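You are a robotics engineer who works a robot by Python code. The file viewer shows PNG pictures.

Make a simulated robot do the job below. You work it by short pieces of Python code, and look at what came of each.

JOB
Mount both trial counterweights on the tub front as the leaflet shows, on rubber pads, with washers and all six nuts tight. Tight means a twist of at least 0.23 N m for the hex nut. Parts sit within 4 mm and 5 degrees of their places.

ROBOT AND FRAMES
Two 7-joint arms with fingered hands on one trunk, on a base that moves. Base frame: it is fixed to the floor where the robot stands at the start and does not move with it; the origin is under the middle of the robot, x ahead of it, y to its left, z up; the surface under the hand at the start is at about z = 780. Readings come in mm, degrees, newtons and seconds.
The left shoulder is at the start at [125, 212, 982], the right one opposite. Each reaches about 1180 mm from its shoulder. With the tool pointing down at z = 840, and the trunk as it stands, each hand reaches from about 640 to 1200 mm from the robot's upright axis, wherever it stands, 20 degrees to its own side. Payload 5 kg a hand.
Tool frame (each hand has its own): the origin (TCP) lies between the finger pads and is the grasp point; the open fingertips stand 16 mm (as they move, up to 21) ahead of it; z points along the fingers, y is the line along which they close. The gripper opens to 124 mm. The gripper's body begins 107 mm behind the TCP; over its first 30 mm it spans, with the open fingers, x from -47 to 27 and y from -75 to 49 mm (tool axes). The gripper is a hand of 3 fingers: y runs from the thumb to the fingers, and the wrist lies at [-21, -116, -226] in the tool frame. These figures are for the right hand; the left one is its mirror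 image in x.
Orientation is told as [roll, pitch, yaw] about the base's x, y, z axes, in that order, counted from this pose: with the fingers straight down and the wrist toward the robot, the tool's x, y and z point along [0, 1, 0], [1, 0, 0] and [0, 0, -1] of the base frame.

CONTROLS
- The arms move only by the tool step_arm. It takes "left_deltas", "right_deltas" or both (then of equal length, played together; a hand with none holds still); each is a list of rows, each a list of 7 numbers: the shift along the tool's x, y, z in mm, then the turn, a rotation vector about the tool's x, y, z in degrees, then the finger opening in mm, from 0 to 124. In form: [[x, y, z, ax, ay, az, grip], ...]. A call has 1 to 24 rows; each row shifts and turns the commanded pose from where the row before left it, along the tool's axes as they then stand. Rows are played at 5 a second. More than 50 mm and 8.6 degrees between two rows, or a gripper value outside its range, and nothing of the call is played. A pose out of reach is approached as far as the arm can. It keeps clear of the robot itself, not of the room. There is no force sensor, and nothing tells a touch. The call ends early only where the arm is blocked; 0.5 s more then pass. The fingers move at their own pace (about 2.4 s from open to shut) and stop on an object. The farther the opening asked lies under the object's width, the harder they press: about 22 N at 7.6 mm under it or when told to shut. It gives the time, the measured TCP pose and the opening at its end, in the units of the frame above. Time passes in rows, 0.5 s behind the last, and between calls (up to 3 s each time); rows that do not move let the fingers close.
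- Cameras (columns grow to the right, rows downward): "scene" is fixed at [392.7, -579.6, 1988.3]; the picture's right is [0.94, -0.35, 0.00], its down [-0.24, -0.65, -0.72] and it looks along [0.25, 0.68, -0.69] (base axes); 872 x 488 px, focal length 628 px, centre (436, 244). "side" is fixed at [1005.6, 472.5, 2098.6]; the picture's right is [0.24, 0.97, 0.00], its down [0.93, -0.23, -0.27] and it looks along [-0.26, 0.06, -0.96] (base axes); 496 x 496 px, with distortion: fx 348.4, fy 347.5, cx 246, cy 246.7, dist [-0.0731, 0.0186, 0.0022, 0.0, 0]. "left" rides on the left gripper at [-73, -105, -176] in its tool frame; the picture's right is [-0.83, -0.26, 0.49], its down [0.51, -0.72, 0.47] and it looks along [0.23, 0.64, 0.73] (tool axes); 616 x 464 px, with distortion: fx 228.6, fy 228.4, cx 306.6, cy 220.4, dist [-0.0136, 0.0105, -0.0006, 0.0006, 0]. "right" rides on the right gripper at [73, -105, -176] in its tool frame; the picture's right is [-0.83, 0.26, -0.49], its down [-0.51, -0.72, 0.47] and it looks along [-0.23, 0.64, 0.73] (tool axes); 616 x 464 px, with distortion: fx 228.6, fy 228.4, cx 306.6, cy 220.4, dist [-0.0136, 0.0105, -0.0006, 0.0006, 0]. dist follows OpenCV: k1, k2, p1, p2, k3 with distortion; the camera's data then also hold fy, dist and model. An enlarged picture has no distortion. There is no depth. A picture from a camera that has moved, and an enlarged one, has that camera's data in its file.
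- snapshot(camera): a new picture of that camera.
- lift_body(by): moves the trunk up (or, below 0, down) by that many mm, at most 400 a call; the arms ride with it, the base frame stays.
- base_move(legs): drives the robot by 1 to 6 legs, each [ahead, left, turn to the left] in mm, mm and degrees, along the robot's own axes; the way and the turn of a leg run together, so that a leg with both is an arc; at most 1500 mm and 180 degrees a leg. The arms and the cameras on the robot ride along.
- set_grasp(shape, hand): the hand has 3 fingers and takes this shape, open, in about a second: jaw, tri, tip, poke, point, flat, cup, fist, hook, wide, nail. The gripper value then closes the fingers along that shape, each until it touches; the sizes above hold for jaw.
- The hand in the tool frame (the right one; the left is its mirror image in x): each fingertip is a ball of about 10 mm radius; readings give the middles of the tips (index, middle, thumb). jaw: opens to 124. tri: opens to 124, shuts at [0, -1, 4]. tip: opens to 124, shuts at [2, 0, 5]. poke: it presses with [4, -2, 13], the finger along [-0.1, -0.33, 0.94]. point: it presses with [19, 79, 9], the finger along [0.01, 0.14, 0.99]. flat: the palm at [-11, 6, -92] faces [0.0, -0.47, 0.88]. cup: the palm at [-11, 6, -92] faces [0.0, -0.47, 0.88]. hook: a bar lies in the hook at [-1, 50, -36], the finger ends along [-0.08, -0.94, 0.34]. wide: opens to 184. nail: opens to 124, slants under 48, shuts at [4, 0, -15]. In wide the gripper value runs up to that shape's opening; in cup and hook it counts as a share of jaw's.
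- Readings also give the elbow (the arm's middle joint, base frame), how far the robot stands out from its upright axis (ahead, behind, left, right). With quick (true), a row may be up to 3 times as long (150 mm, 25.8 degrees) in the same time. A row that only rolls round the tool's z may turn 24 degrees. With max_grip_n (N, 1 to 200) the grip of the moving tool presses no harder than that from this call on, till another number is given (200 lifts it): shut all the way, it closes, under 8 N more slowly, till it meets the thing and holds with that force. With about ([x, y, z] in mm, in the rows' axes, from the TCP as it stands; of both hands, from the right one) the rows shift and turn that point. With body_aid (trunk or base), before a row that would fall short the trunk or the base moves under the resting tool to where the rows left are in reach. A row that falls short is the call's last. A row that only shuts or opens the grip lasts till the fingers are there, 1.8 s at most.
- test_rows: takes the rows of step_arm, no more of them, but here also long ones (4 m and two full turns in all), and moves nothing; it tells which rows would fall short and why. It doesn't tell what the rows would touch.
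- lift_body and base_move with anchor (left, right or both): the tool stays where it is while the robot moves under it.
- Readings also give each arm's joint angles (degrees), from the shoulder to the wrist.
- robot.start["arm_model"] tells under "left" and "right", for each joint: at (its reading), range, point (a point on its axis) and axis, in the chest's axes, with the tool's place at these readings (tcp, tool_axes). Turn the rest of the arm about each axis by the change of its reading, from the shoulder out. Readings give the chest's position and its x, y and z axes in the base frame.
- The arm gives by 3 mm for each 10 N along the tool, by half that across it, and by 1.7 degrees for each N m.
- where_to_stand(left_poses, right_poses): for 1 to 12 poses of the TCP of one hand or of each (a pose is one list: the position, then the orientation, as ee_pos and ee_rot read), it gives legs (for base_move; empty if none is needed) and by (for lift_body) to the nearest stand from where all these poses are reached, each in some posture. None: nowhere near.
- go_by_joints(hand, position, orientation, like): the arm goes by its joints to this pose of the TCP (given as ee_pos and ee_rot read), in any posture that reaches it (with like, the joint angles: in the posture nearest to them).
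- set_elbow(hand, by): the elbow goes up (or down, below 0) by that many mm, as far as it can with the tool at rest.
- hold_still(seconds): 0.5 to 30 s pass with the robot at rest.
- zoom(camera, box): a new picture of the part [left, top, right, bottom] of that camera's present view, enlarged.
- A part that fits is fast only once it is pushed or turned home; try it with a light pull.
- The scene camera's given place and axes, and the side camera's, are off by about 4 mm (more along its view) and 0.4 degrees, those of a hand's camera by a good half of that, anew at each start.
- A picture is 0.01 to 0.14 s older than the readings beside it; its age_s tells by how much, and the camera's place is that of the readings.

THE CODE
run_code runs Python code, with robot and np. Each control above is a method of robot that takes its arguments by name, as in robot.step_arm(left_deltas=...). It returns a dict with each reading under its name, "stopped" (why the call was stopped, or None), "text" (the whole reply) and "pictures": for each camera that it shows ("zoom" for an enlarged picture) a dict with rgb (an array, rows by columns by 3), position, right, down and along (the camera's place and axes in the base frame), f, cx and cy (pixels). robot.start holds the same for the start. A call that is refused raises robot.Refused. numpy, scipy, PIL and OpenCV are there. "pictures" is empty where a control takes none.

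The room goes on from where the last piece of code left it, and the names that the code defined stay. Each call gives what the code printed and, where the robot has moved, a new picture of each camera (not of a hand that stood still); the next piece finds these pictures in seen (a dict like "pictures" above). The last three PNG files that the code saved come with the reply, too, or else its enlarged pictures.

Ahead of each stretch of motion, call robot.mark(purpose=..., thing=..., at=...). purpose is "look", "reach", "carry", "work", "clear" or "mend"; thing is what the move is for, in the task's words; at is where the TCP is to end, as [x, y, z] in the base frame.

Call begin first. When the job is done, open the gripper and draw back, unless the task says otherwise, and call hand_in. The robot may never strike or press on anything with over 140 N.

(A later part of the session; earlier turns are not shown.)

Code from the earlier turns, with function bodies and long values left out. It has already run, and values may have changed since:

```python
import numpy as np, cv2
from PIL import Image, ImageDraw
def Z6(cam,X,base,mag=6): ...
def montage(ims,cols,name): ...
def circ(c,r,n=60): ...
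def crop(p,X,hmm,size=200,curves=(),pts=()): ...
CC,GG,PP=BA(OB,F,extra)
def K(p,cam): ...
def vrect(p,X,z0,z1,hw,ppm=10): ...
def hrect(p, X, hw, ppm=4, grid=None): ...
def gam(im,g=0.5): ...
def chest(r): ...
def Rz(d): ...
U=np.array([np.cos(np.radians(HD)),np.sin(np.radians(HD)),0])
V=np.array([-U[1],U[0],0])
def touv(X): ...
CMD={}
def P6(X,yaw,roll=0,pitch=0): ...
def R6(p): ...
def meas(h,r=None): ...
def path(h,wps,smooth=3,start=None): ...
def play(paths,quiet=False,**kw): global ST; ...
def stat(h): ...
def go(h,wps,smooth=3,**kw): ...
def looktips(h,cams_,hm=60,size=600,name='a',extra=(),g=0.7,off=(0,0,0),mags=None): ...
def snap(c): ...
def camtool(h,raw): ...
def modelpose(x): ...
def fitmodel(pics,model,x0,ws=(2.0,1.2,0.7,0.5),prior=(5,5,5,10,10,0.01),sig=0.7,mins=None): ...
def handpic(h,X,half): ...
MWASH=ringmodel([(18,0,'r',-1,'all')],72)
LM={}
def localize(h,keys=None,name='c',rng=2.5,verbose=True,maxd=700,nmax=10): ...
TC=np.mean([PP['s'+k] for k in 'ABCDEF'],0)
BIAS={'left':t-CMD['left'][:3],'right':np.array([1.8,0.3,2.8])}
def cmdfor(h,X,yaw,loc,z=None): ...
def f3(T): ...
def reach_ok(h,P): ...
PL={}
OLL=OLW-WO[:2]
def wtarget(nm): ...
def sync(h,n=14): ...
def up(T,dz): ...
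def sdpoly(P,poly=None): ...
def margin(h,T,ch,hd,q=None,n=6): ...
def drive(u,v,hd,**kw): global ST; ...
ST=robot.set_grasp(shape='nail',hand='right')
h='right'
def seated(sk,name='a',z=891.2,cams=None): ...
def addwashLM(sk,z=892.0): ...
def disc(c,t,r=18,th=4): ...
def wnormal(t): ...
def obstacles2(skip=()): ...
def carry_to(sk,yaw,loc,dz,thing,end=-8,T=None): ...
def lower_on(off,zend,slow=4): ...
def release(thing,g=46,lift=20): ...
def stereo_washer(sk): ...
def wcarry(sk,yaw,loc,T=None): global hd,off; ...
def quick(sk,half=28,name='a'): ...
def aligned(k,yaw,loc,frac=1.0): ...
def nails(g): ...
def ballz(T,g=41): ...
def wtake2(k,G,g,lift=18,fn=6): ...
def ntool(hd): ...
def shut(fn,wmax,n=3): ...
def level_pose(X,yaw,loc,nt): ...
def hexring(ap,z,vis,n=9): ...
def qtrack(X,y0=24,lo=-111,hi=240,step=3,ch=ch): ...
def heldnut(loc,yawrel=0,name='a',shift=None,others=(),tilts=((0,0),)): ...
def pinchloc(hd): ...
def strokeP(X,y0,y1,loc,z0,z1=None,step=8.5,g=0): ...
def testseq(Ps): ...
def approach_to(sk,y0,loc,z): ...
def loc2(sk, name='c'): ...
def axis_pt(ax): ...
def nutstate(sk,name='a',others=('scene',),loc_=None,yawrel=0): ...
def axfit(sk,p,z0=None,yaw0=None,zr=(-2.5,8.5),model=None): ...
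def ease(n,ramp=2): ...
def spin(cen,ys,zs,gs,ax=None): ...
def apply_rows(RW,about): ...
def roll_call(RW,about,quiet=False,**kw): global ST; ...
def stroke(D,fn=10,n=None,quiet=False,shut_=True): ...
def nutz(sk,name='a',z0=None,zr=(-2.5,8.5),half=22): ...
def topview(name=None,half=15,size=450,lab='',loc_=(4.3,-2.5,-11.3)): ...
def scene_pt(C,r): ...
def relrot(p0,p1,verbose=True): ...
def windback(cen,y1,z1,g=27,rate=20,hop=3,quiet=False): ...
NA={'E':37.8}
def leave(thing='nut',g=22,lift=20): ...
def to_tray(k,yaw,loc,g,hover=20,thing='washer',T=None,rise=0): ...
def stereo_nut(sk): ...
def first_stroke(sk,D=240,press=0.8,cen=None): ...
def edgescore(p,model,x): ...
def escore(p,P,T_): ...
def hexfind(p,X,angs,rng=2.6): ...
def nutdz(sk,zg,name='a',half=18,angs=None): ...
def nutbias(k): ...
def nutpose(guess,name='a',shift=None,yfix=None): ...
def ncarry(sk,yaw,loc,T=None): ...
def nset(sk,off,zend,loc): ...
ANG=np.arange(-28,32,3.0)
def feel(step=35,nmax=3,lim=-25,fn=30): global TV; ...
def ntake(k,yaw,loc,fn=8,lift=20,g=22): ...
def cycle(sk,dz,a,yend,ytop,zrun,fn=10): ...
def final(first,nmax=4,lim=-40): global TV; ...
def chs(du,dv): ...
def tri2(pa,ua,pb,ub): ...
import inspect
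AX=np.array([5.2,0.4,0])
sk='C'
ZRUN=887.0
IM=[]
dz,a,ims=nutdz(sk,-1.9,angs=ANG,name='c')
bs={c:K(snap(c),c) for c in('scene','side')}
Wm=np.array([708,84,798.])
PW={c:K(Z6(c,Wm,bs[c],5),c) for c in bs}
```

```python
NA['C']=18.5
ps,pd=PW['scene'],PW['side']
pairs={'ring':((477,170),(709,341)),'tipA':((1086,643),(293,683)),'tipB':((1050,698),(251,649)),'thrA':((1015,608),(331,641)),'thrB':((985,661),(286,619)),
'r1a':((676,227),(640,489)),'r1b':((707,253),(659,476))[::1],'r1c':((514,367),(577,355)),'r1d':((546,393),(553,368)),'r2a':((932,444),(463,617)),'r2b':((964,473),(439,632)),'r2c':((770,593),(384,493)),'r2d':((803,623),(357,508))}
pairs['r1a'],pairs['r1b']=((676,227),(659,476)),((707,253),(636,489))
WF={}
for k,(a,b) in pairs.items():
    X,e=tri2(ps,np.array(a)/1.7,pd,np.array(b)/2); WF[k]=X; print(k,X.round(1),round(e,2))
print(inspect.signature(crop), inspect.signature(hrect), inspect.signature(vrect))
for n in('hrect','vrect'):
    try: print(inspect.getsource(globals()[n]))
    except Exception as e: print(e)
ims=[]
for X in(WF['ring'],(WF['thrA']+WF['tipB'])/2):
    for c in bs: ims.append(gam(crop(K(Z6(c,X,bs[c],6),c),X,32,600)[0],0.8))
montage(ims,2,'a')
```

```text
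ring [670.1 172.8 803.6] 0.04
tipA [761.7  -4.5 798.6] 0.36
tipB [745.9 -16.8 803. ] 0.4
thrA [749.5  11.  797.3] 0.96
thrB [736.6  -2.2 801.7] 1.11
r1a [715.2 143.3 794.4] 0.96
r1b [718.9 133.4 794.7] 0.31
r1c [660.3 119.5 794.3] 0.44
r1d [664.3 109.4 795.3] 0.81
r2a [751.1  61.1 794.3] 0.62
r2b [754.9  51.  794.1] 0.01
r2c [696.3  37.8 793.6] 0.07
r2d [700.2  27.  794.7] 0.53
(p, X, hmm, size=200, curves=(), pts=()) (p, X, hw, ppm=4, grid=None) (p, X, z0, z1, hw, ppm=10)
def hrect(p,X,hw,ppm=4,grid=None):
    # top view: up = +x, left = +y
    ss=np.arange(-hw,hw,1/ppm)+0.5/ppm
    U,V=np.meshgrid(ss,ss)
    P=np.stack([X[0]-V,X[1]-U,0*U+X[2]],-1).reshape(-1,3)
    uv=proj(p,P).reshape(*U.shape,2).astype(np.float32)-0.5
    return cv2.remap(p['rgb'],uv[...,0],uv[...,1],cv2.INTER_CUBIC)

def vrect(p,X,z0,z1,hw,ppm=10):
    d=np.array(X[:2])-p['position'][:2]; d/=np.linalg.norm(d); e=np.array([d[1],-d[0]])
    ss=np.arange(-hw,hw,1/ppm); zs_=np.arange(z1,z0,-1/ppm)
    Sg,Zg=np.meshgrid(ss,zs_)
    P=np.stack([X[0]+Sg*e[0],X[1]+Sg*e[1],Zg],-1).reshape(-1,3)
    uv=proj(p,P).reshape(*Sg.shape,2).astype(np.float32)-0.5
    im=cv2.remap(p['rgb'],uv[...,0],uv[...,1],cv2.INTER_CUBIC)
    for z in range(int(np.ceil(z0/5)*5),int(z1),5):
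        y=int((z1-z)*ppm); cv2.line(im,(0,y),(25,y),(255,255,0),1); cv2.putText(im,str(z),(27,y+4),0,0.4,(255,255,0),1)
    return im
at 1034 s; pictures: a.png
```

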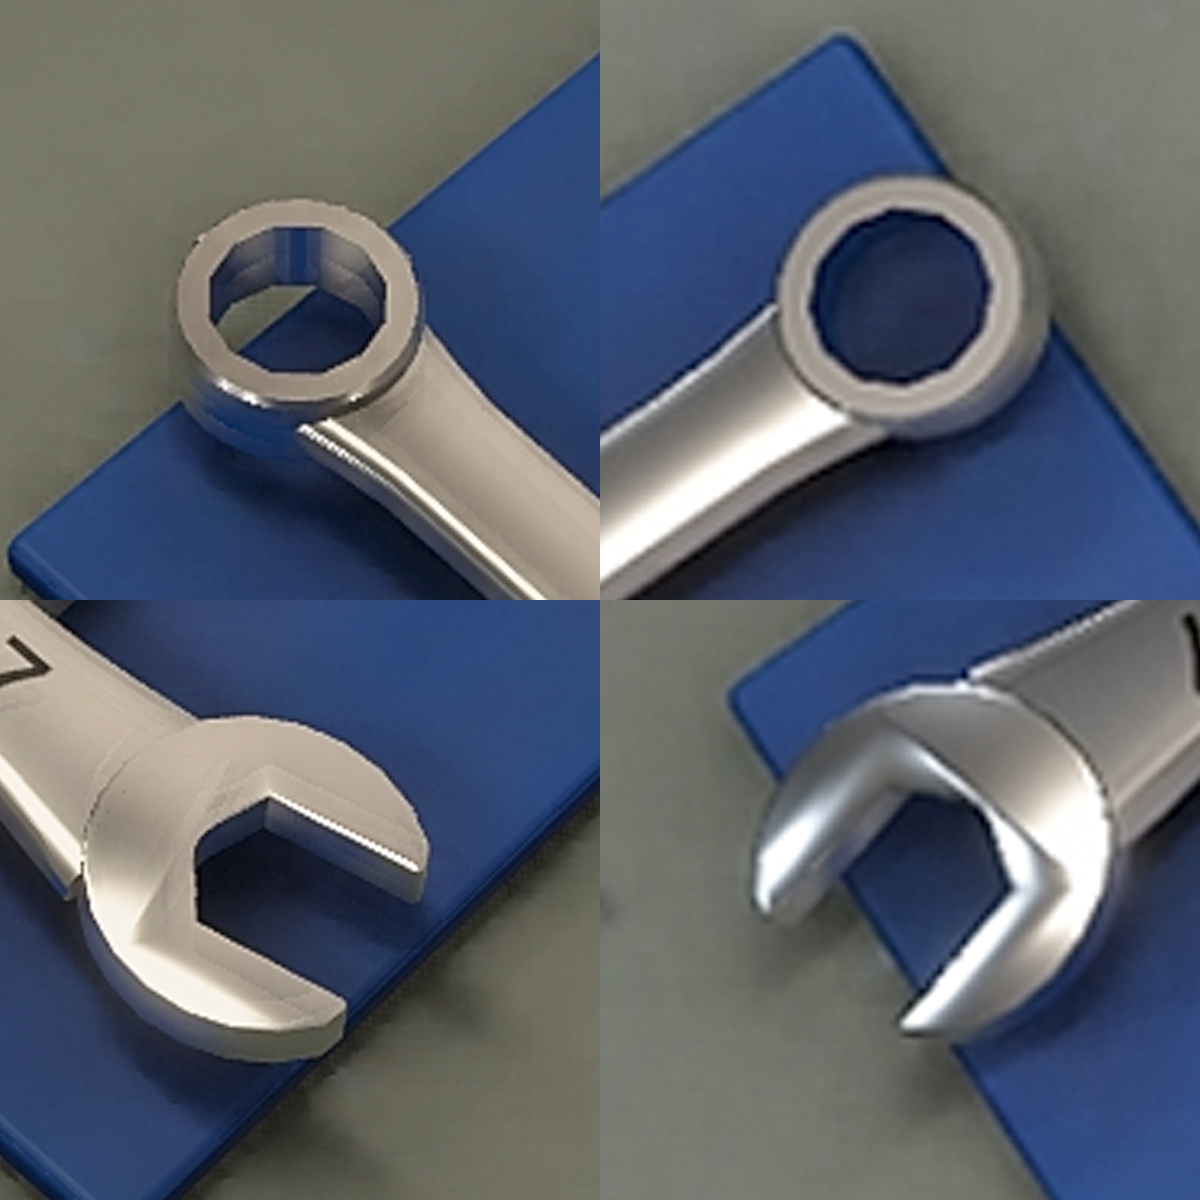

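```python
Xo=np.array([748.,-2,801])
PO={c:K(Z6(c,Xo,bs[c],6),c) for c in bs}
ims=[]
for z in(800,802):
    for c in bs:
        im=hrect(PO[c],[748,-2,z],28,ppm=10).copy()
        for k in range(-20,21,10):
            q=int((28-k)*10); cv2.line(im,(q,0),(q,8),(255,255,0),1); cv2.line(im,(0,q),(8,q),(255,255,0),1)
        ims.append(gam(im,0.8))
montage(ims,2,'a')
Image.fromarray(np.hstack([hrect(PW[c],[708,84,800.5],115,ppm=3.4) for c in bs])).save('b.png')
```

```text
at 1034 s; pictures: a.png, b.png
```

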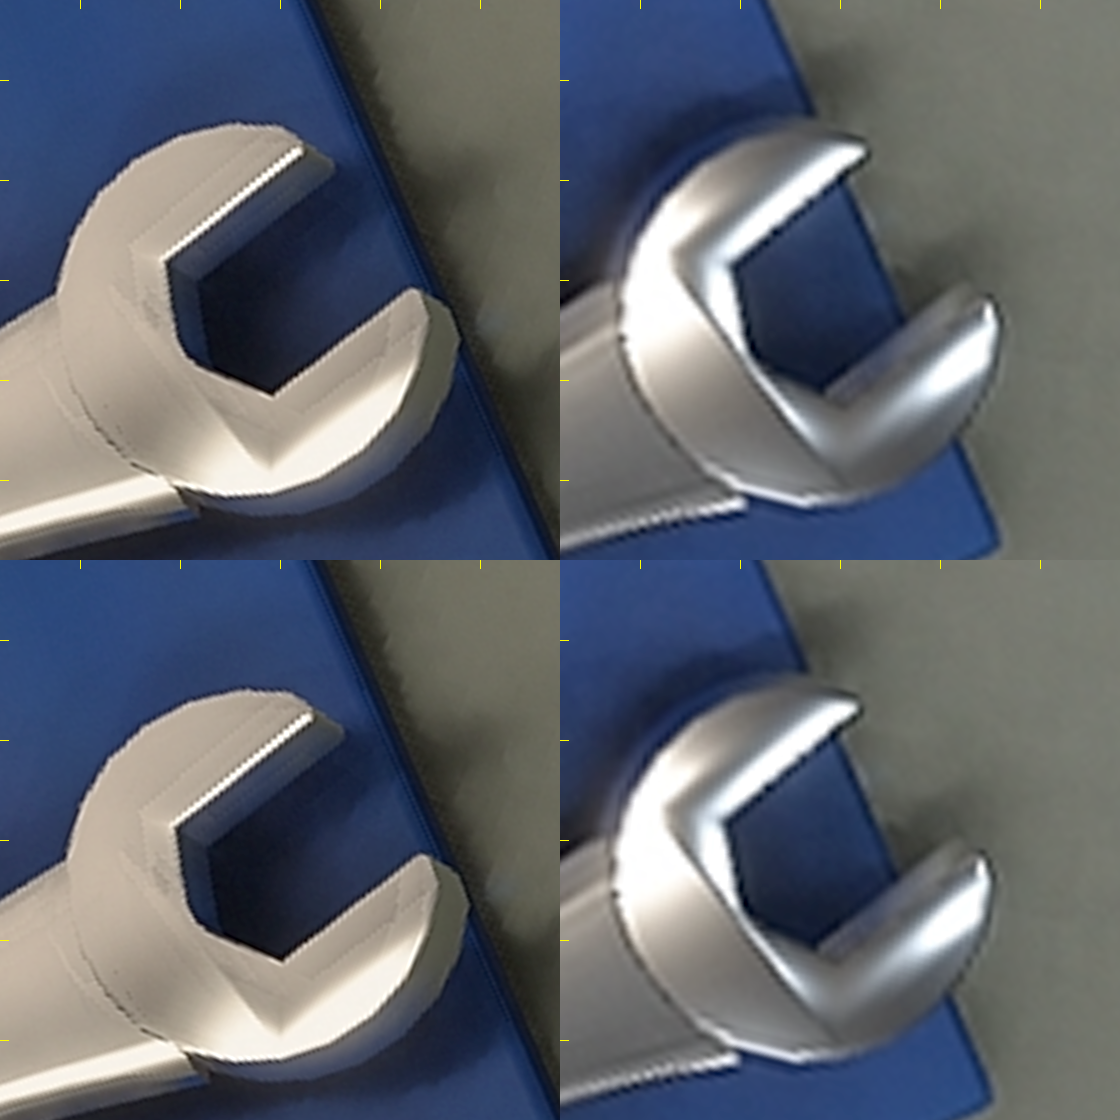

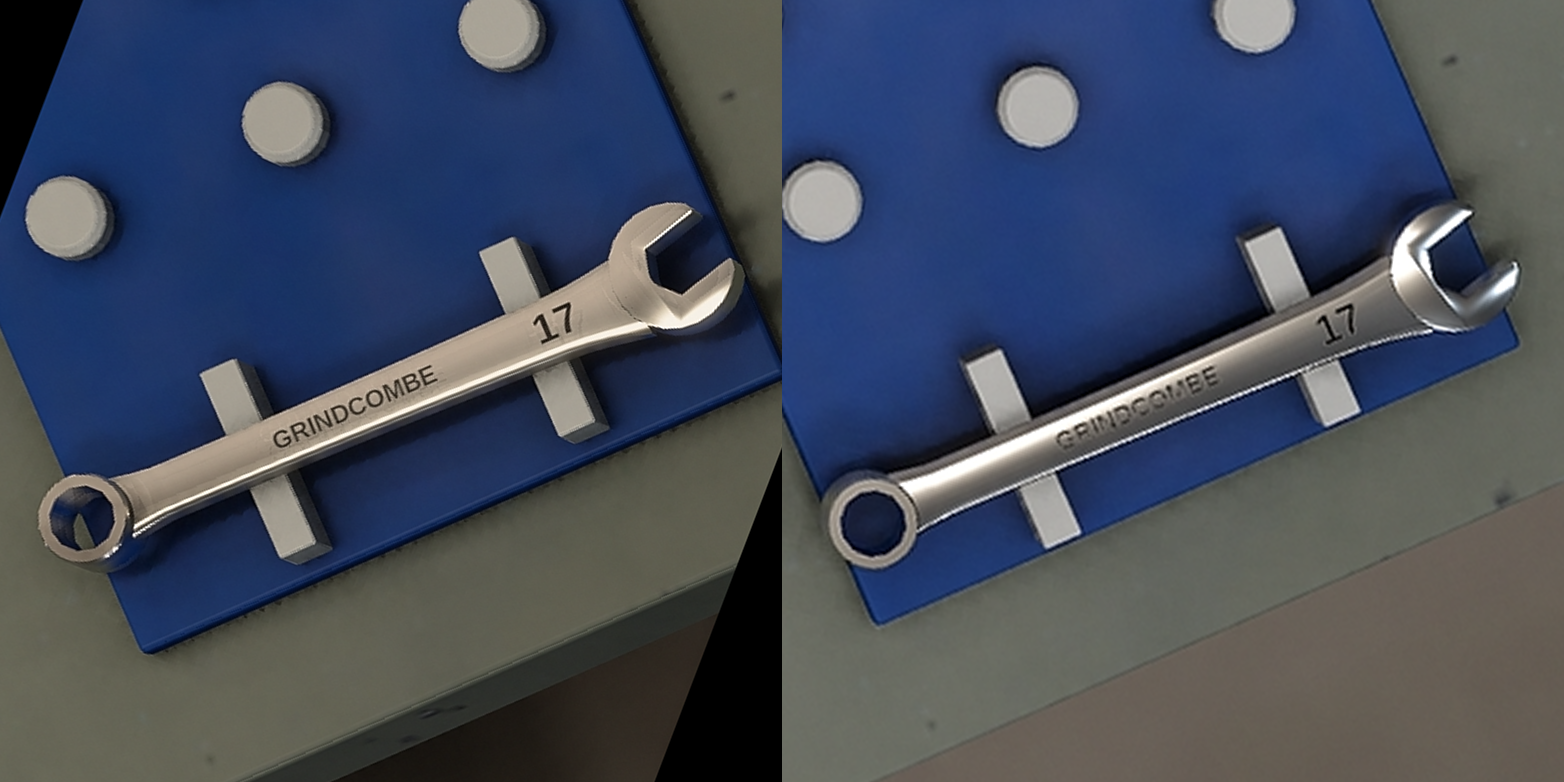

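```python
print(list(PL))
WPOLY={}
for nm in PL:
    x=wtarget(nm); WPOLY[nm]=OLL@Rz(x[5])[:2,:2].T+x[:2]
cv=[np.c_[np.vstack([P,P[:1]]),np.full(len(P)+1,887.)] for P in WPOLY.values()]
Xc=np.r_[TC[:2],860]
cs=[circ(np.r_[TC[:2],z],r) for z,r in((870,121),(839.4,121))]
pz=K(Z6('scene',Xc,bs['scene'],2.2),'scene')
montage([gam(crop(pz,Xc,330,1000,cv+cs)[0],0.8)],1,'a')
pz=K(Z6('scene',Xc,bs['scene'],4),'scene')
montage([gam(crop(pz,Xc,140,900,cs)[0],0.8)],1,'b')
```

```text
['near', 'far']
at 1034 s; pictures: a.png, b.png
```

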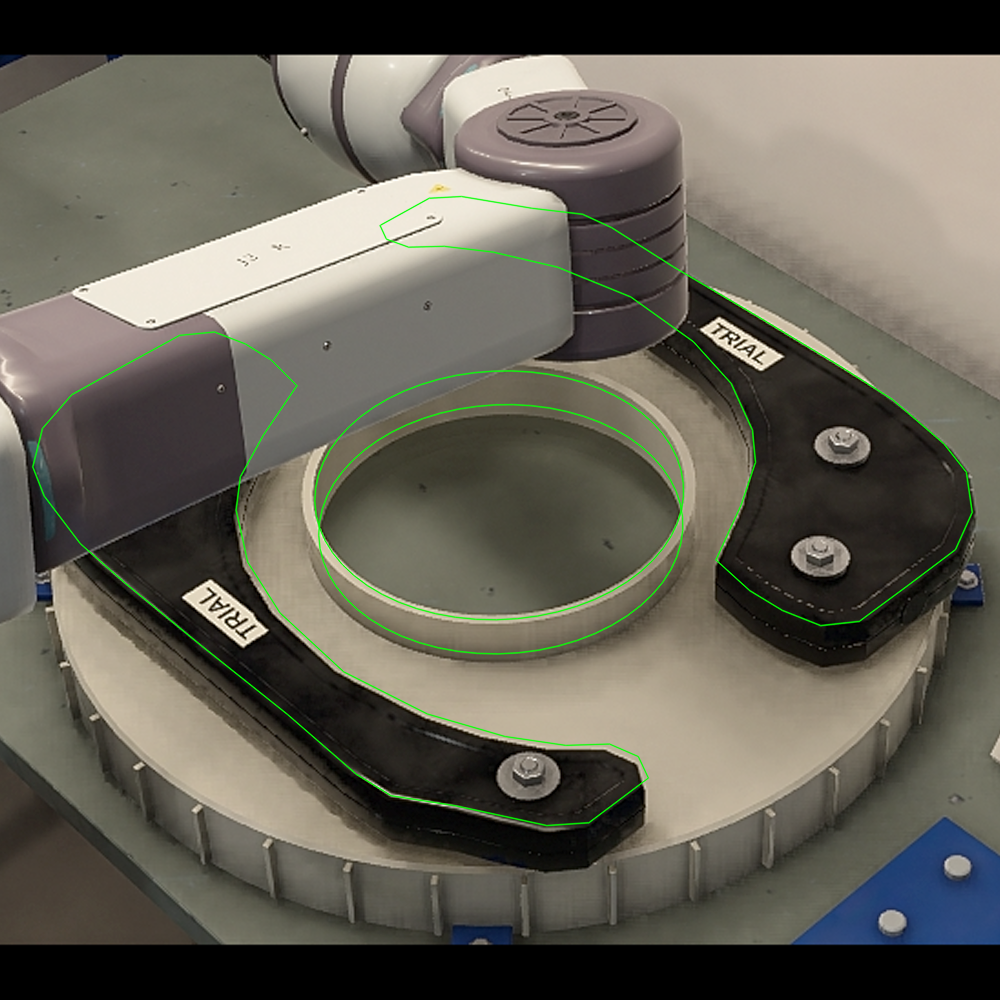

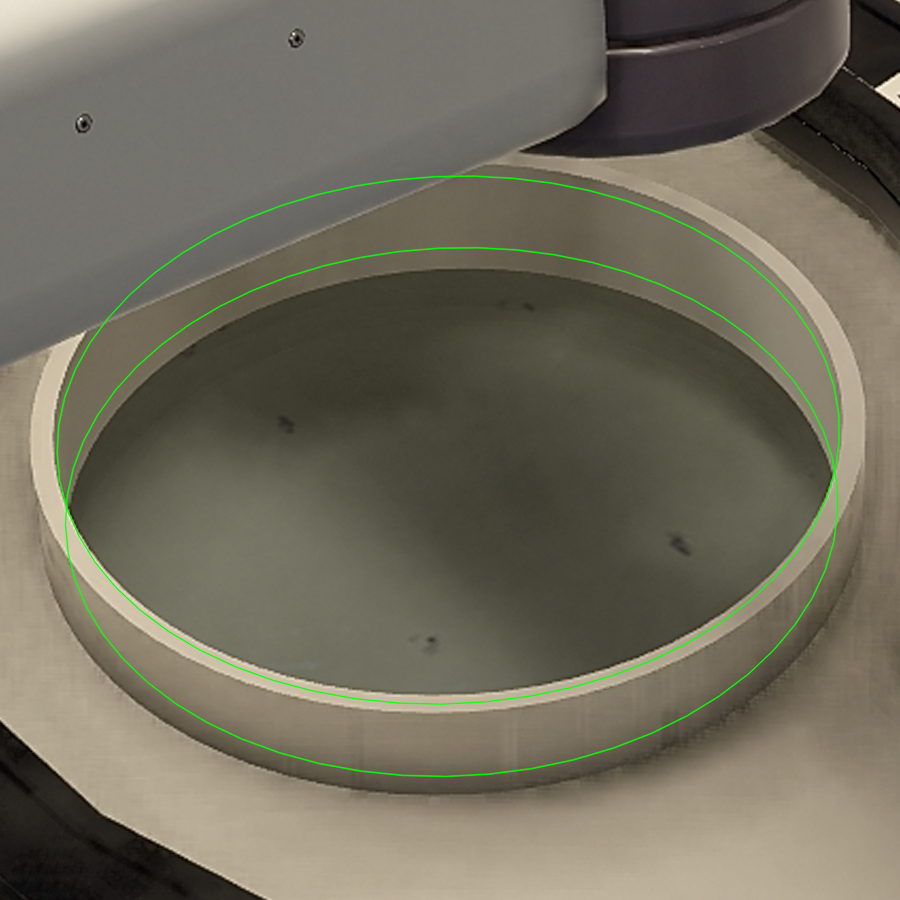

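```python
RING0=np.array([670.1,172.8]); JAW0=np.array([746.0,0.1]); WD=(JAW0-RING0)/np.linalg.norm(JAW0-RING0); WLEN=np.linalg.norm(JAW0-RING0)
WANG=np.degrees(np.arctan2(WD[1],WD[0])); JOFF=-52.1-WANG; print(WLEN,WANG,JOFF)
SG=77.; LEV=WLEN-SG
ch=chest(ST) if len(inspect.signature(chest).parameters) else chest()
def wr_T(sk,phi,z=896):
    e=np.array([np.cos(np.radians(phi)),np.sin(np.radians(phi))]); return P6(np.r_[PP['s'+sk][:2]+LEV*e,z+4.5],phi-90)
def wr_clear(sk,phi):
    T=wr_T(sk,phi); tips=T[:3]+np.array([[8,18,5],[-16,18,5],[0,-19,4]])@R6(T).T
    dw=min(sdpoly(tips,P).min() for P in WPOLY.values())
    e=np.array([np.cos(np.radians(phi)),np.sin(np.radians(phi))]); L=PP['s'+sk][:2]+np.linspace(20,WLEN,30)[:,None]*e
    dn=min(np.linalg.norm(np.vstack([L,tips[:,:2]])-PP['s'+k][:2],axis=1).min() for k in 'ABCDEF' if k!=sk)
    return dw,dn
for sk_ in 'FEDCBA':
    print(sk_,'flats',NA[sk_],'entry phi',[round((NA[sk_]+30+60*k-JOFF+180)%360) for k in range(6)])
    row=[]
    for phi in range(0,271,15):
        dw,dn=wr_clear(sk_,phi); m,_=margin(h,wr_T(sk_,phi),ch,22.8,n=3)
        row.append('%d:%d/%d/%d'%(phi,dw,min(dn,99),m))
    print('  ',' '.join(row))
print([margin(h,P6(np.r_[RING0+SG*WD,802],y),ch,22.8)[0] for y in(23.7,203.7,-156.3)])
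```

```text
188.64278411855568 -66.27496997170674 14.174969971706737
F flats 24.5 entry phi [220, 280, 340, 40, 100, 160]
   0:31/99/-37 15:34/73/1 30:44/67/9 45:53/99/16 60:64/99/17 75:65/99/13 90:40/99/4 105:12/99/-16 120:-16/99/-41 135:-10/99/-43 150:-25/99/-60 165:-4/99/-33 180:14/99/-13 195:30/99/5 210:48/99/14 225:61/99/24 240:66/99/34 255:65/99/32 270:61/99/23
E flats 37.8 entry phi [234, 294, 354, 54, 114, 174]
   0:-3/89/17 15:-20/62/16 30:-34/34/15 45:-51/7/16 60:-57/4/19 75:-44/15/23 90:-19/40/29 105:3/65/38 120:20/89/48 135:31/99/52 150:35/99/51 165:32/99/53 180:36/99/58 195:44/73/58 210:47/67/50 225:47/99/41 240:46/99/30 255:41/99/22 270:42/99/17
D flats 0.3 entry phi [196, 256, 316, 16, 76, 136]
   0:30/99/12 15:37/99/12 30:37/99/14 45:33/99/17 60:15/99/21 75:-8/99/26 90:-26/99/32 105:-30/99/40 120:-10/99/49 135:11/99/58 150:28/99/60 165:38/99/59 180:25/89/60 195:0/62/58 210:-27/34/50 225:-41/7/39 240:-46/4/28 255:-49/15/20 270:-32/40/16
C flats 18.5 entry phi [214, 274, 334, 34, 94, 154]
   0:14/99/-42 15:30/99/-79 30:49/99/-25 45:62/99/-17 60:67/99/3 75:65/99/10 90:62/99/15 105:56/99/20 120:51/99/25 135:48/99/29 150:40/99/34 165:30/99/38 180:31/99/42 195:34/74/44 210:44/67/45 225:53/99/44 240:64/99/40 255:64/99/28 270:40/99/21
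B flats 52 entry phi [248, 308, 8, 68, 128, 188]
   0:36/99/-91 15:44/74/-30 30:47/67/5 45:47/99/14 60:45/99/15 75:41/99/16 90:42/99/17 105:40/99/18 120:44/99/20 135:42/99/24 150:28/99/32 165:13/99/38 180:-3/89/35 195:-20/62/35 210:-34/34/38 225:-51/8/45 240:-57/4/54 255:-44/15/46 270:-19/39/35
A flats 22.5 entry phi [218, 278, 338, 38, 98, 158]
   0:25/89/-92 15:1/62/-82 30:-27/34/-31 45:-41/8/1 60:-46/4/9 75:-49/15/18 90:-32/39/20 105:-21/65/20 120:-9/89/17 135:0/99/19 150:12/99/17 165:21/99/10 180:30/99/7 195:36/99/7 210:37/99/10 225:33/99/16 240:15/99/25 255:-8/99/35 270:-25/99/39
[27, 21, -128]
at 1034 s; pictures: none, as the robot has not moved
```

```python
print(touv(np.array(ST['robot x, y, heading'][:2])))
for du,dv in((-80,0),(-120,0),(-120,-60),(-160,0),(-160,-60)):
    c2=(ch[0]+np.r_[du*U[:2]+dv*V[:2],0],)+tuple(ch[1:])
    out=[]
    for sk_,phis in(('F',(160,130,100,70,40)),('A',(218,188,158,128,98)),('B',(188,158,128)),('C',(214,184,154,124,94)),('D',(196,166,136)),('E',(174,144,114))):
        out.append(sk_+str([margin(h,wr_T(sk_,p_),c2,22.8,n=3)[0] for p_ in phis]))
    print(du,dv,' '.join(out),'pick',margin(h,P6(np.r_[RING0+SG*WD,802],23.7),c2,22.8)[0])
```

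```text
[304.52 313.73]
-80 0 F[7, 6, 19, 15, 17] A[32, 23, 28, 21, 18] B[48, 40, 27] C[39, 38, 31, 21, 8] D[54, 61, 62] E[60, 61, 48] pick 39
-120 0 F[16, 16, 28, 16, 18] A[43, 33, 37, 24, 18] B[48, 40, 30] C[35, 35, 29, 18, -15] D[53, 62, 59] E[61, 61, 51] pick 46
-120 -60 F[14, 17, 23, 16, 18] A[49, 41, 39, 23, 17] B[41, 32, 23] C[28, 28, 21, 9, -76] D[55, 60, 53] E[60, 61, 47] pick 36
-160 0 F[27, 27, 30, 18, 15] A[54, 43, 45, 27, 18] B[47, 39, 30] C[27, 31, 25, 13, -73] D[44, 55, 54] E[62, 61, 53] pick 54
-160 -60 F[25, 27, 25, 17, 18] A[53, 48, 39, 26, 18] B[40, 32, 23] C[20, 24, 17, 0, -75] D[46, 55, 50] E[61, 61, 50] pick 44
at 1034 s; pictures: none, as the robot has not moved
```

```python
GXY=RING0+SG*WD; GYAW=WANG+90
robot.mark(purpose='reach',thing='wrench',at=[float(GXY[0]),float(GXY[1]),803.])
A=CMD[h][:6].copy(); E=P6(np.r_[GXY+130*U[:2],925],GYAW); dxy=E[:2]-A[:2]; L=np.linalg.norm(dxy)
def mid(s,z):
    Q=A+(E-A)*s/L; Q[2]=z; return Q
P=path(h,[(up(A,18),27,12),(mid(25,930),27,30),(mid(L-60,930),27,48),(E,27,30)]); reach_ok(h,P); play({h:P})
u0,v0=touv(np.array(ST['robot x, y, heading'][:2]))
drive(u0-130,v0,22.8)
ST=robot.set_grasp(shape='jaw',hand=h); CMD[h][6]=124; stat(h); sync(h)
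print(GXY)
```

```text
t 1039.1 right at [824.1  152.5  926.2    0.17  -0.14  23.9 ] err [ 4.17 -2.48  1.2   0.17 -0.14  0.18] grip 27.8 tips [[4.1, 23.9, -14.9], [-12.4, -4.0, -56.3], [2.3, -25.6, -16.8]] q [111.6, 100.1, -107.4, 126.8, 55.1, -43.2, 39.8] elbow [431.5, -220.9, 1273.9]
None [36.3, 356.7, 22.8]
sync left [ 369.54  959.88 1012.01    0.04    0.14   22.52] was [ 371.74  960.23 1011.99    0.03    0.16   22.8 ] rms 0.4
sync right [702.94  98.06 925.37   0.18  -0.02  23.74] was [704.93 101.48 925.     0.     0.    23.73] rms 0.6
t 1041.9 right at [702.5   96.1  925.     0.17  -0.14  23.8 ] err [-0.44 -1.96 -0.37 -0.01 -0.12  0.06] grip 113.6 tips [[7.7, 69.1, 4.0], [-16.5, 63.8, 5.0], [0.9, -69.6, 3.2]] q [111.6, 100.1, -107.4, 126.8, 55.0, -43.2, 39.9] elbow [311.2, -274.2, 1271.8]
sync right [704.15  98.88 925.52   0.22   0.14  24.06] was [702.94  98.06 925.37   0.18  -0.02  23.74] rms 2.64
[701.08 102.31]
at 1048 s; pictures: scene, right, left, side
```

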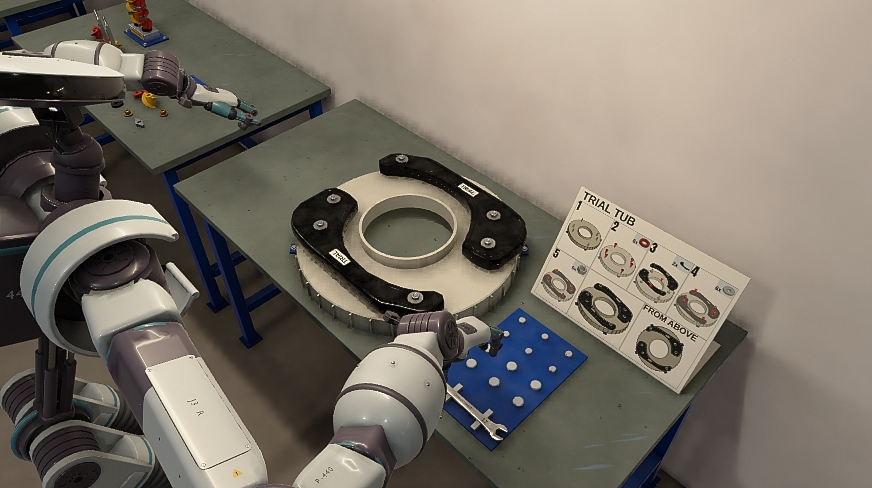

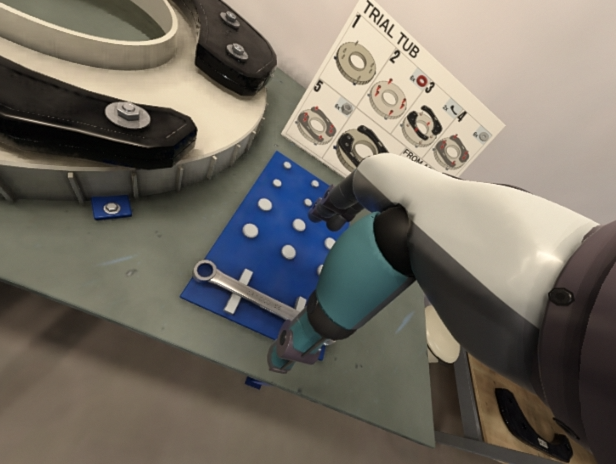

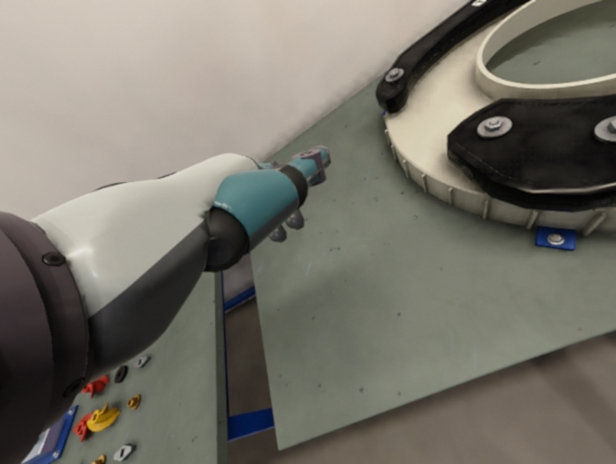

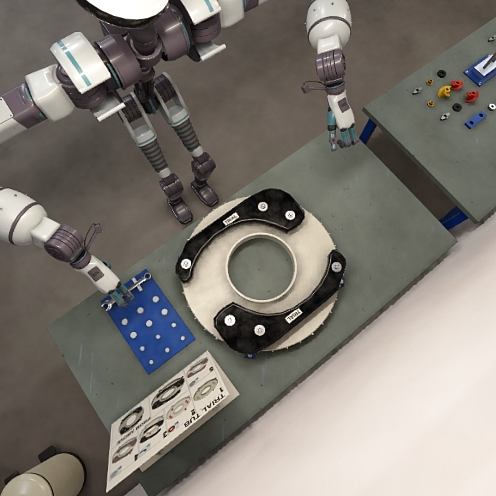

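```python
CMD[h][:6]=[702.94,98.06,925.37,0.05,0,23.74]
bs={c:K(snap(c),c) for c in('scene','side')}
IM=[]; NUT={}
for k in 'ABCDEF':
    ims,x,w=stereo_nut(k); IM+=[cv2.resize(i,(300,300)) for i in ims]; NUT[k]=x.copy(); LM['u'+k]=(w[:3].copy(),MWASH,24)
montage(IM,4,'a')
t,R,d=localize(h,name='b',maxd=700)
p,_=handpic(h,np.r_[RING0,800],25)
montage([gam(crop(p,np.r_[RING0,800],25,800)[0],0.8)],1,'c')
```

```text
A nut-stud [-0.02  0.54 -1.82] angle 24.1 0.65 washer [-0.55 -0.46 -9.46] [0.4 0. ] 0.92
B nut-stud [-0.16  0.1  -1.59] angle 53.3 0.62 washer [ 0.02 -0.9  -9.47] [0.2 0.2] 0.92
C nut-stud [ 0.17  0.04 -1.78] angle 17.3 0.64 washer [ 1.02  0.06 -9.58] [ 0.1 -0. ] 0.89
D nut-stud [-0.36 -0.6  -1.02] angle 59.9 0.7 washer [-0.36  0.61 -9.67] [0.2 0.1] 0.95
E nut-stud [-0.19 -0.33 -1.11] angle 38.5 0.58 washer [ 0.84  0.13 -9.28] [ 0. -0.] 0.94
F nut-stud [-0.08 -0.36 -1.31] angle 25.5 0.66 washer [-0.69 -0.41 -9.52] [0.2 0.2] 0.94
localize right shift [0.54 0.43 1.2 ] +- [0.25 0.35 0.31] {'sF': 0.2, 'uF': 0.2, 'uE': 0.6, 'uD': 0.4} tool [702.91  98.84 925.74] -cmd [-0.03  0.78  0.37]
at 1071 s; pictures: a.png, b.png, c.png
```

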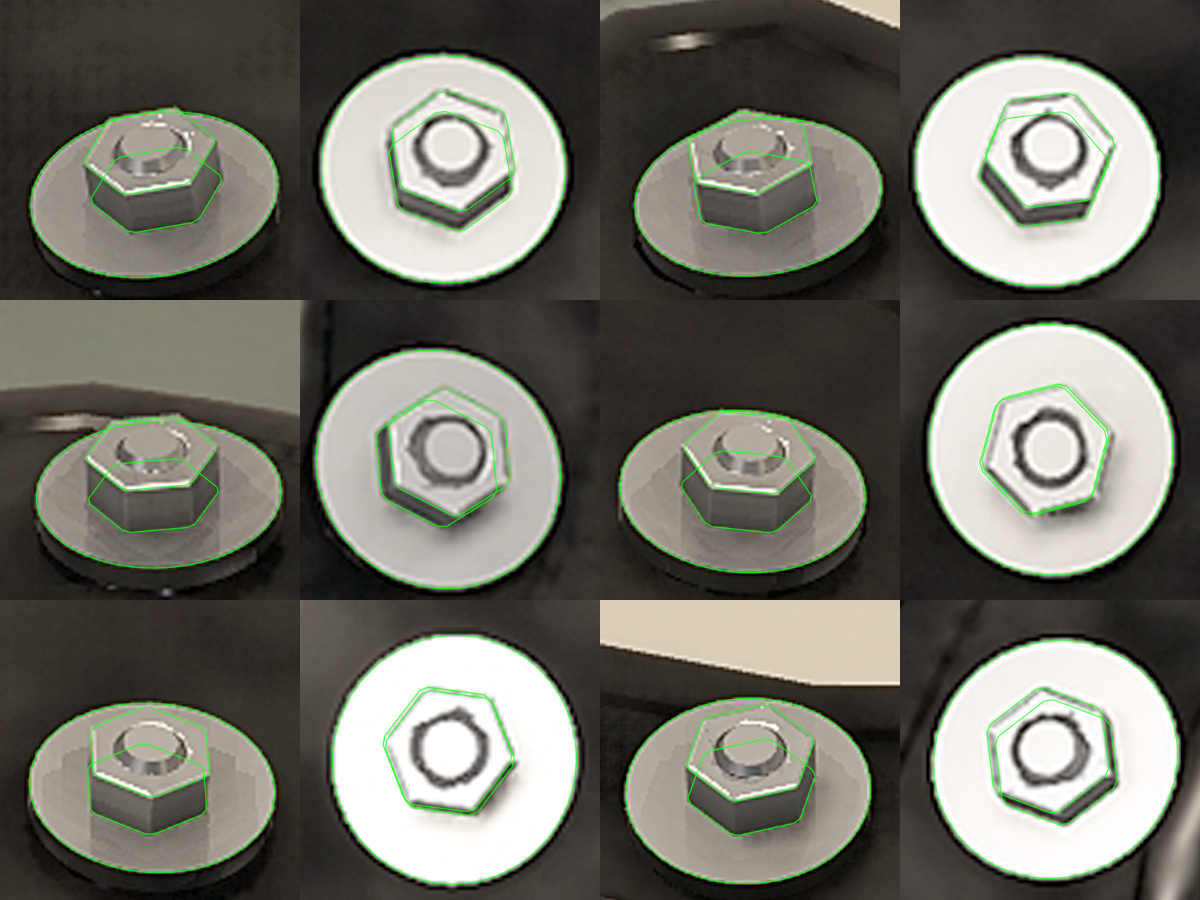

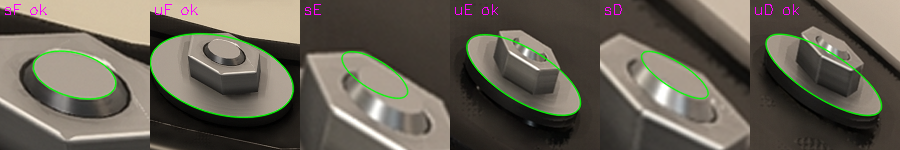

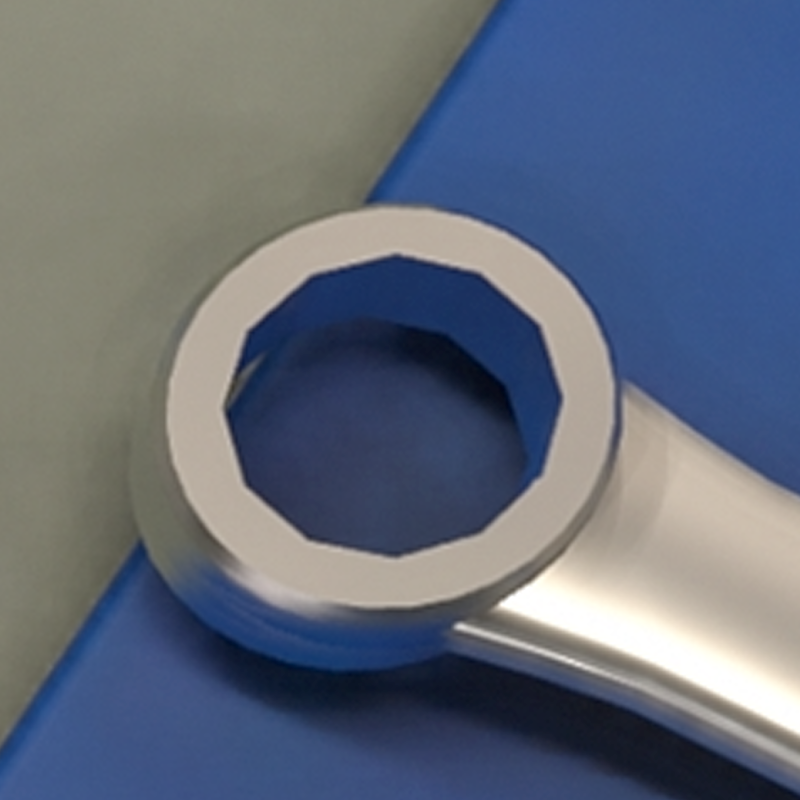

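```python
JA=-52.1; ja=np.array([np.cos(np.radians(JA)),np.sin(np.radians(JA))]); jb=np.array([-ja[1],ja[0]])
def px2w(c,r):
    X=np.array([748-(r+1.2-280)/10,-2-(c+2.2-280)/10])-JAW0; return np.array([X@ja,X@jb])
outer=np.array([px2w(*q) for q in [(303,148),(285,130),(240,123),(185,130),(135,155),(95,195),(70,245),(58,295),(62,350),(80,410),(110,452),(165,482),(225,494),(280,485),(340,462),(390,422),(420,365),(430,318),(413,289)]])
print(outer.round(1).tolist(), [px2w(*q).round(1).tolist() for q in((164,262),(178,345),(195,366),(273,396))])
def polyitem(pts,z,step=1.0,vis='all',flip=1,trim=0.6):
    P=[];N=[]
    for a,b in zip(pts[:-1],pts[1:]):
        a=np.array(a,float); b=np.array(b,float); L=np.linalg.norm(b-a); e=(b-a)/L
        for s in np.linspace(trim,L-trim,max(2,int(L/step))): P.append(np.r_[a+e*s,z]); N.append(np.r_[flip*e[1],-flip*e[0],0])
    return dict(P=np.array(P),N=np.array(N),mode='gray',sign=0,vis=vis)
RC=np.array([(RING0-JAW0)@ja,(RING0-JAW0)@jb]); print('ring in wrench frame',RC)
inner=[(12.8,8.65),(-4.9,8.65),(-9.1,1.3),(-9.1,-1.3),(-4.9,-8.65),(12.8,-8.65)]
def ringitem(c,r,z,n=40):
    t=np.linspace(0,2*np.pi,n,endpoint=False); N=np.c_[np.cos(t),np.sin(t),0*t]; return dict(P=np.r_[c,z]+r*N,N=N,mode='gray',sign=0,vis='all')
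MJAW=[polyitem(inner,0),polyitem(outer[:8],0,1.5),polyitem(outer[11:],0,1.5)]
MRING=[ringitem(RC,12.4,3.0),ringitem(RC,9.35,3.0)]
MWR=MJAW+MRING
XW0=np.r_[JAW0,800.6,0,0,JA]
def wcur(x,M=None):
    R=modelpose(x); return [m['P']@R.T+x[:3] for m in (M or MWR)]
p['position']=p['position']+d
Xr=np.r_[RING0,803.6]
ims=[gam(crop(q,XW0[:3],26,450,wcur(XW0))[0],0.8) for q in PO.values()]+[gam(crop(q,Xr,20,450,wcur(XW0))[0],0.8) for q in(p,PW['scene'])]
montage(ims,2,'a')
```

```text
[[12.9, 9.1], [12.6, 11.6], [9.5, 14.9], [4.7, 17.7], [-0.8, 18.8], [-6.4, 18.1], [-11.4, 15.7], [-15.5, 12.5], [-18.5, 7.9], [-20.8, 2.1], [-21.0, -3.1], [-18.5, -8.8], [-14.5, -13.4], [-9.6, -16.1], [-3.5, -18.0], [2.9, -17.9], [8.8, -15.2], [12.5, -12.2], [12.9, -8.8]] [[-5.1, 8.6], [-9.1, 1.2], [-9.0, -1.5], [-4.7, -8.7]]
ring in wrench frame [-182.9   46.2]
at 1071 s; pictures: a.png
```

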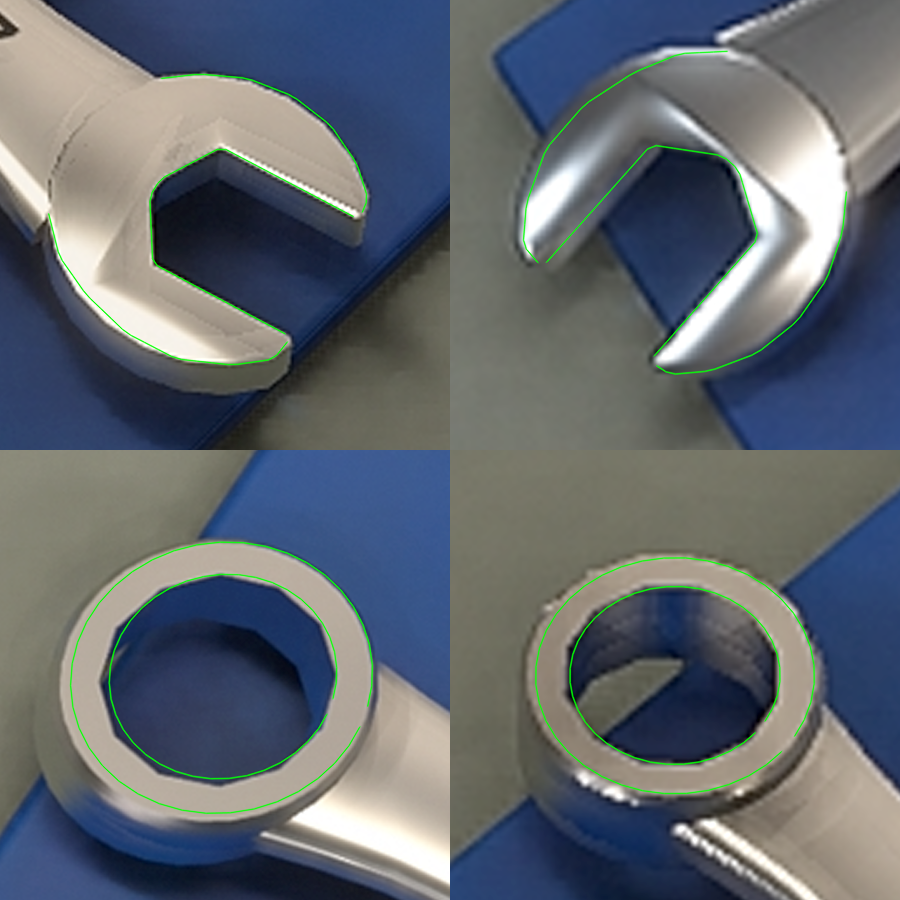

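```python
MRING=[ringitem(RC+[-0.15,-0.1],12.85,3.0),ringitem(RC+[-0.15,-0.1],9.65,3.0)]; MWR=MJAW+MRING
BIAS[h]=np.array([0.0,0.6,0.6])
G=cmdfor(h,np.r_[GXY,804.5],GYAW,[0,0,0])
robot.mark(purpose='reach',thing='wrench',at=f3(G))
go(h,[(up(G,70),60,11),(up(G,26),30,8)],smooth=2)
raw=snap(h); tc,Rc=camtool(h,raw); print(tc-CMD[h][:3])
t,R,d=localize(h,name=None,maxd=700)
p,_=handpic(h,Xr,22); p['position']=p['position']
x,fr=fitmodel([p],MRING,XW0,ws=(2,1.2,0.7,0.5),prior=(5,5,0.001,0.001,0.001,0.001)); print('ring seen off',x-XW0,fr)
looktips(h,['right','side','scene'],hm=70,size=500,name='a')
```

```text
t 1074.6 right at [701.4  101.8  829.5    0.17  -0.14  23.8 ] err [ 0.32  0.09 -0.4   0.17 -0.14  0.08] grip 32.2 tips [[8.4, 21.7, 3.4], [-16.2, 24.2, 3.9], [-0.5, -25.8, 3.7]] q [104.9, 94.3, -114.2, 122.0, 38.6, -34.1, 54.1] elbow [354.5, -259.5, 1267.4]
[0.81 0.09 0.  ]
localize right shift [0. 0. 0.] +- [0.8 0.8 0.8] {} tool [701.89 101.8  829.9 ] -cmd [0.81 0.09 0.  ]
ring seen off [-0.42 -1.06 -0.   -0.   -0.    0.  ] 0.6
at 1075 s; pictures: scene, right, side, a.png
```

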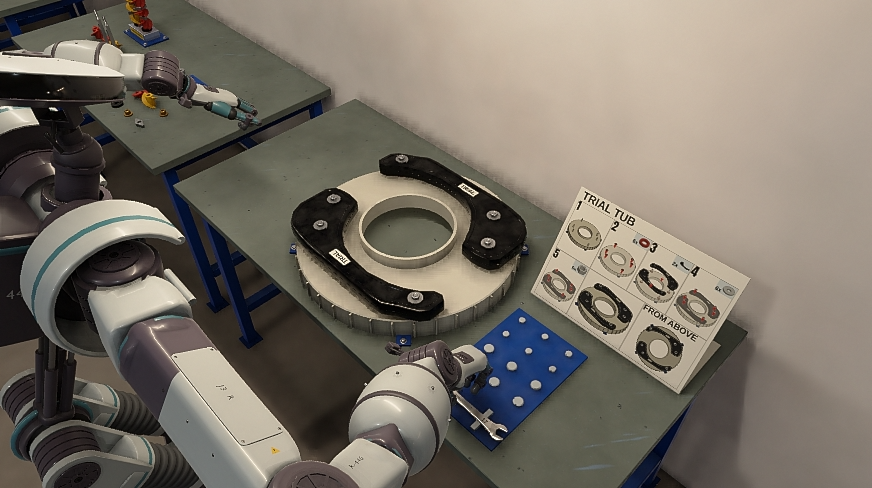

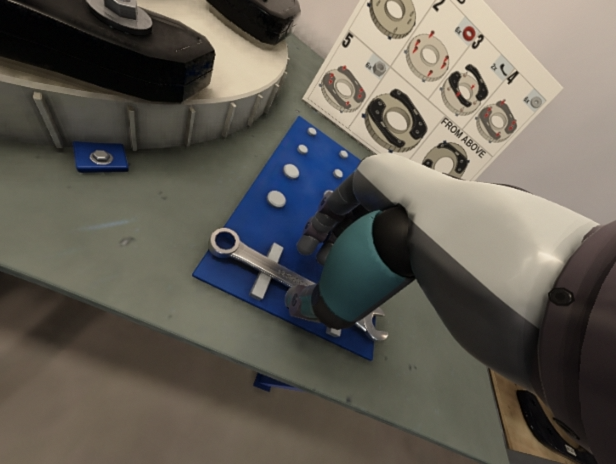

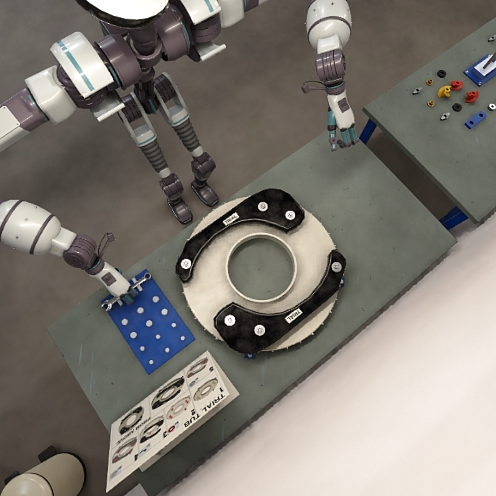

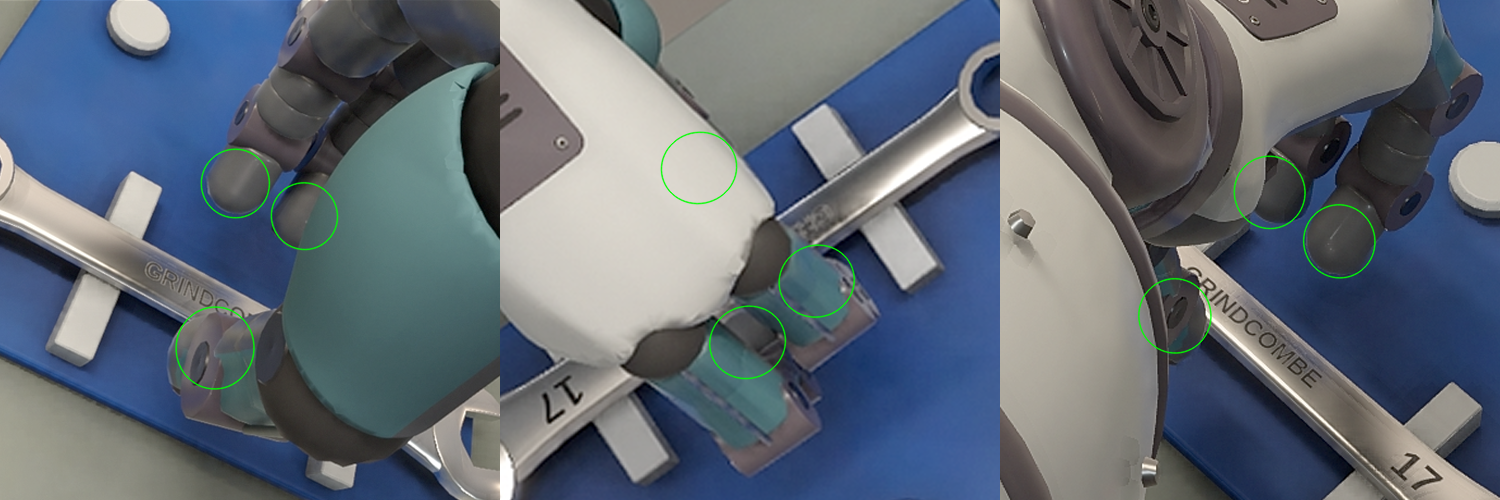

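```python
G=CMD[h][:6].copy(); G[2]=801.3
go(h,[(up(G,7),30,11),(G,30,4)],smooth=2)
w=shut(30,19)
looktips(h,['right','side','scene'],hm=70,size=500,name='a')
```

```text
t 1075.9 right at [703.2  102.3  802.9    0.26  -0.1   23.8 ] err [ 2.12  0.59  1.6   0.26 -0.1   0.08] grip 28.4 tips [[7.8, 23.6, 4.5], [-15.7, 25.1, 5.4], [0.1, -27.1, 4.1]] q [102.9, 92.2, -115.8, 120.0, 33.2, -31.8, 59.4] elbow [369.8, -250.6, 1264.0]
width 12.9 [[7.9, 16.0, 6.7], [-16.0, 16.0, 4.5], [-0.2, -19.8, 4.2]]
at 1077 s; pictures: scene, right, side, a.png
```

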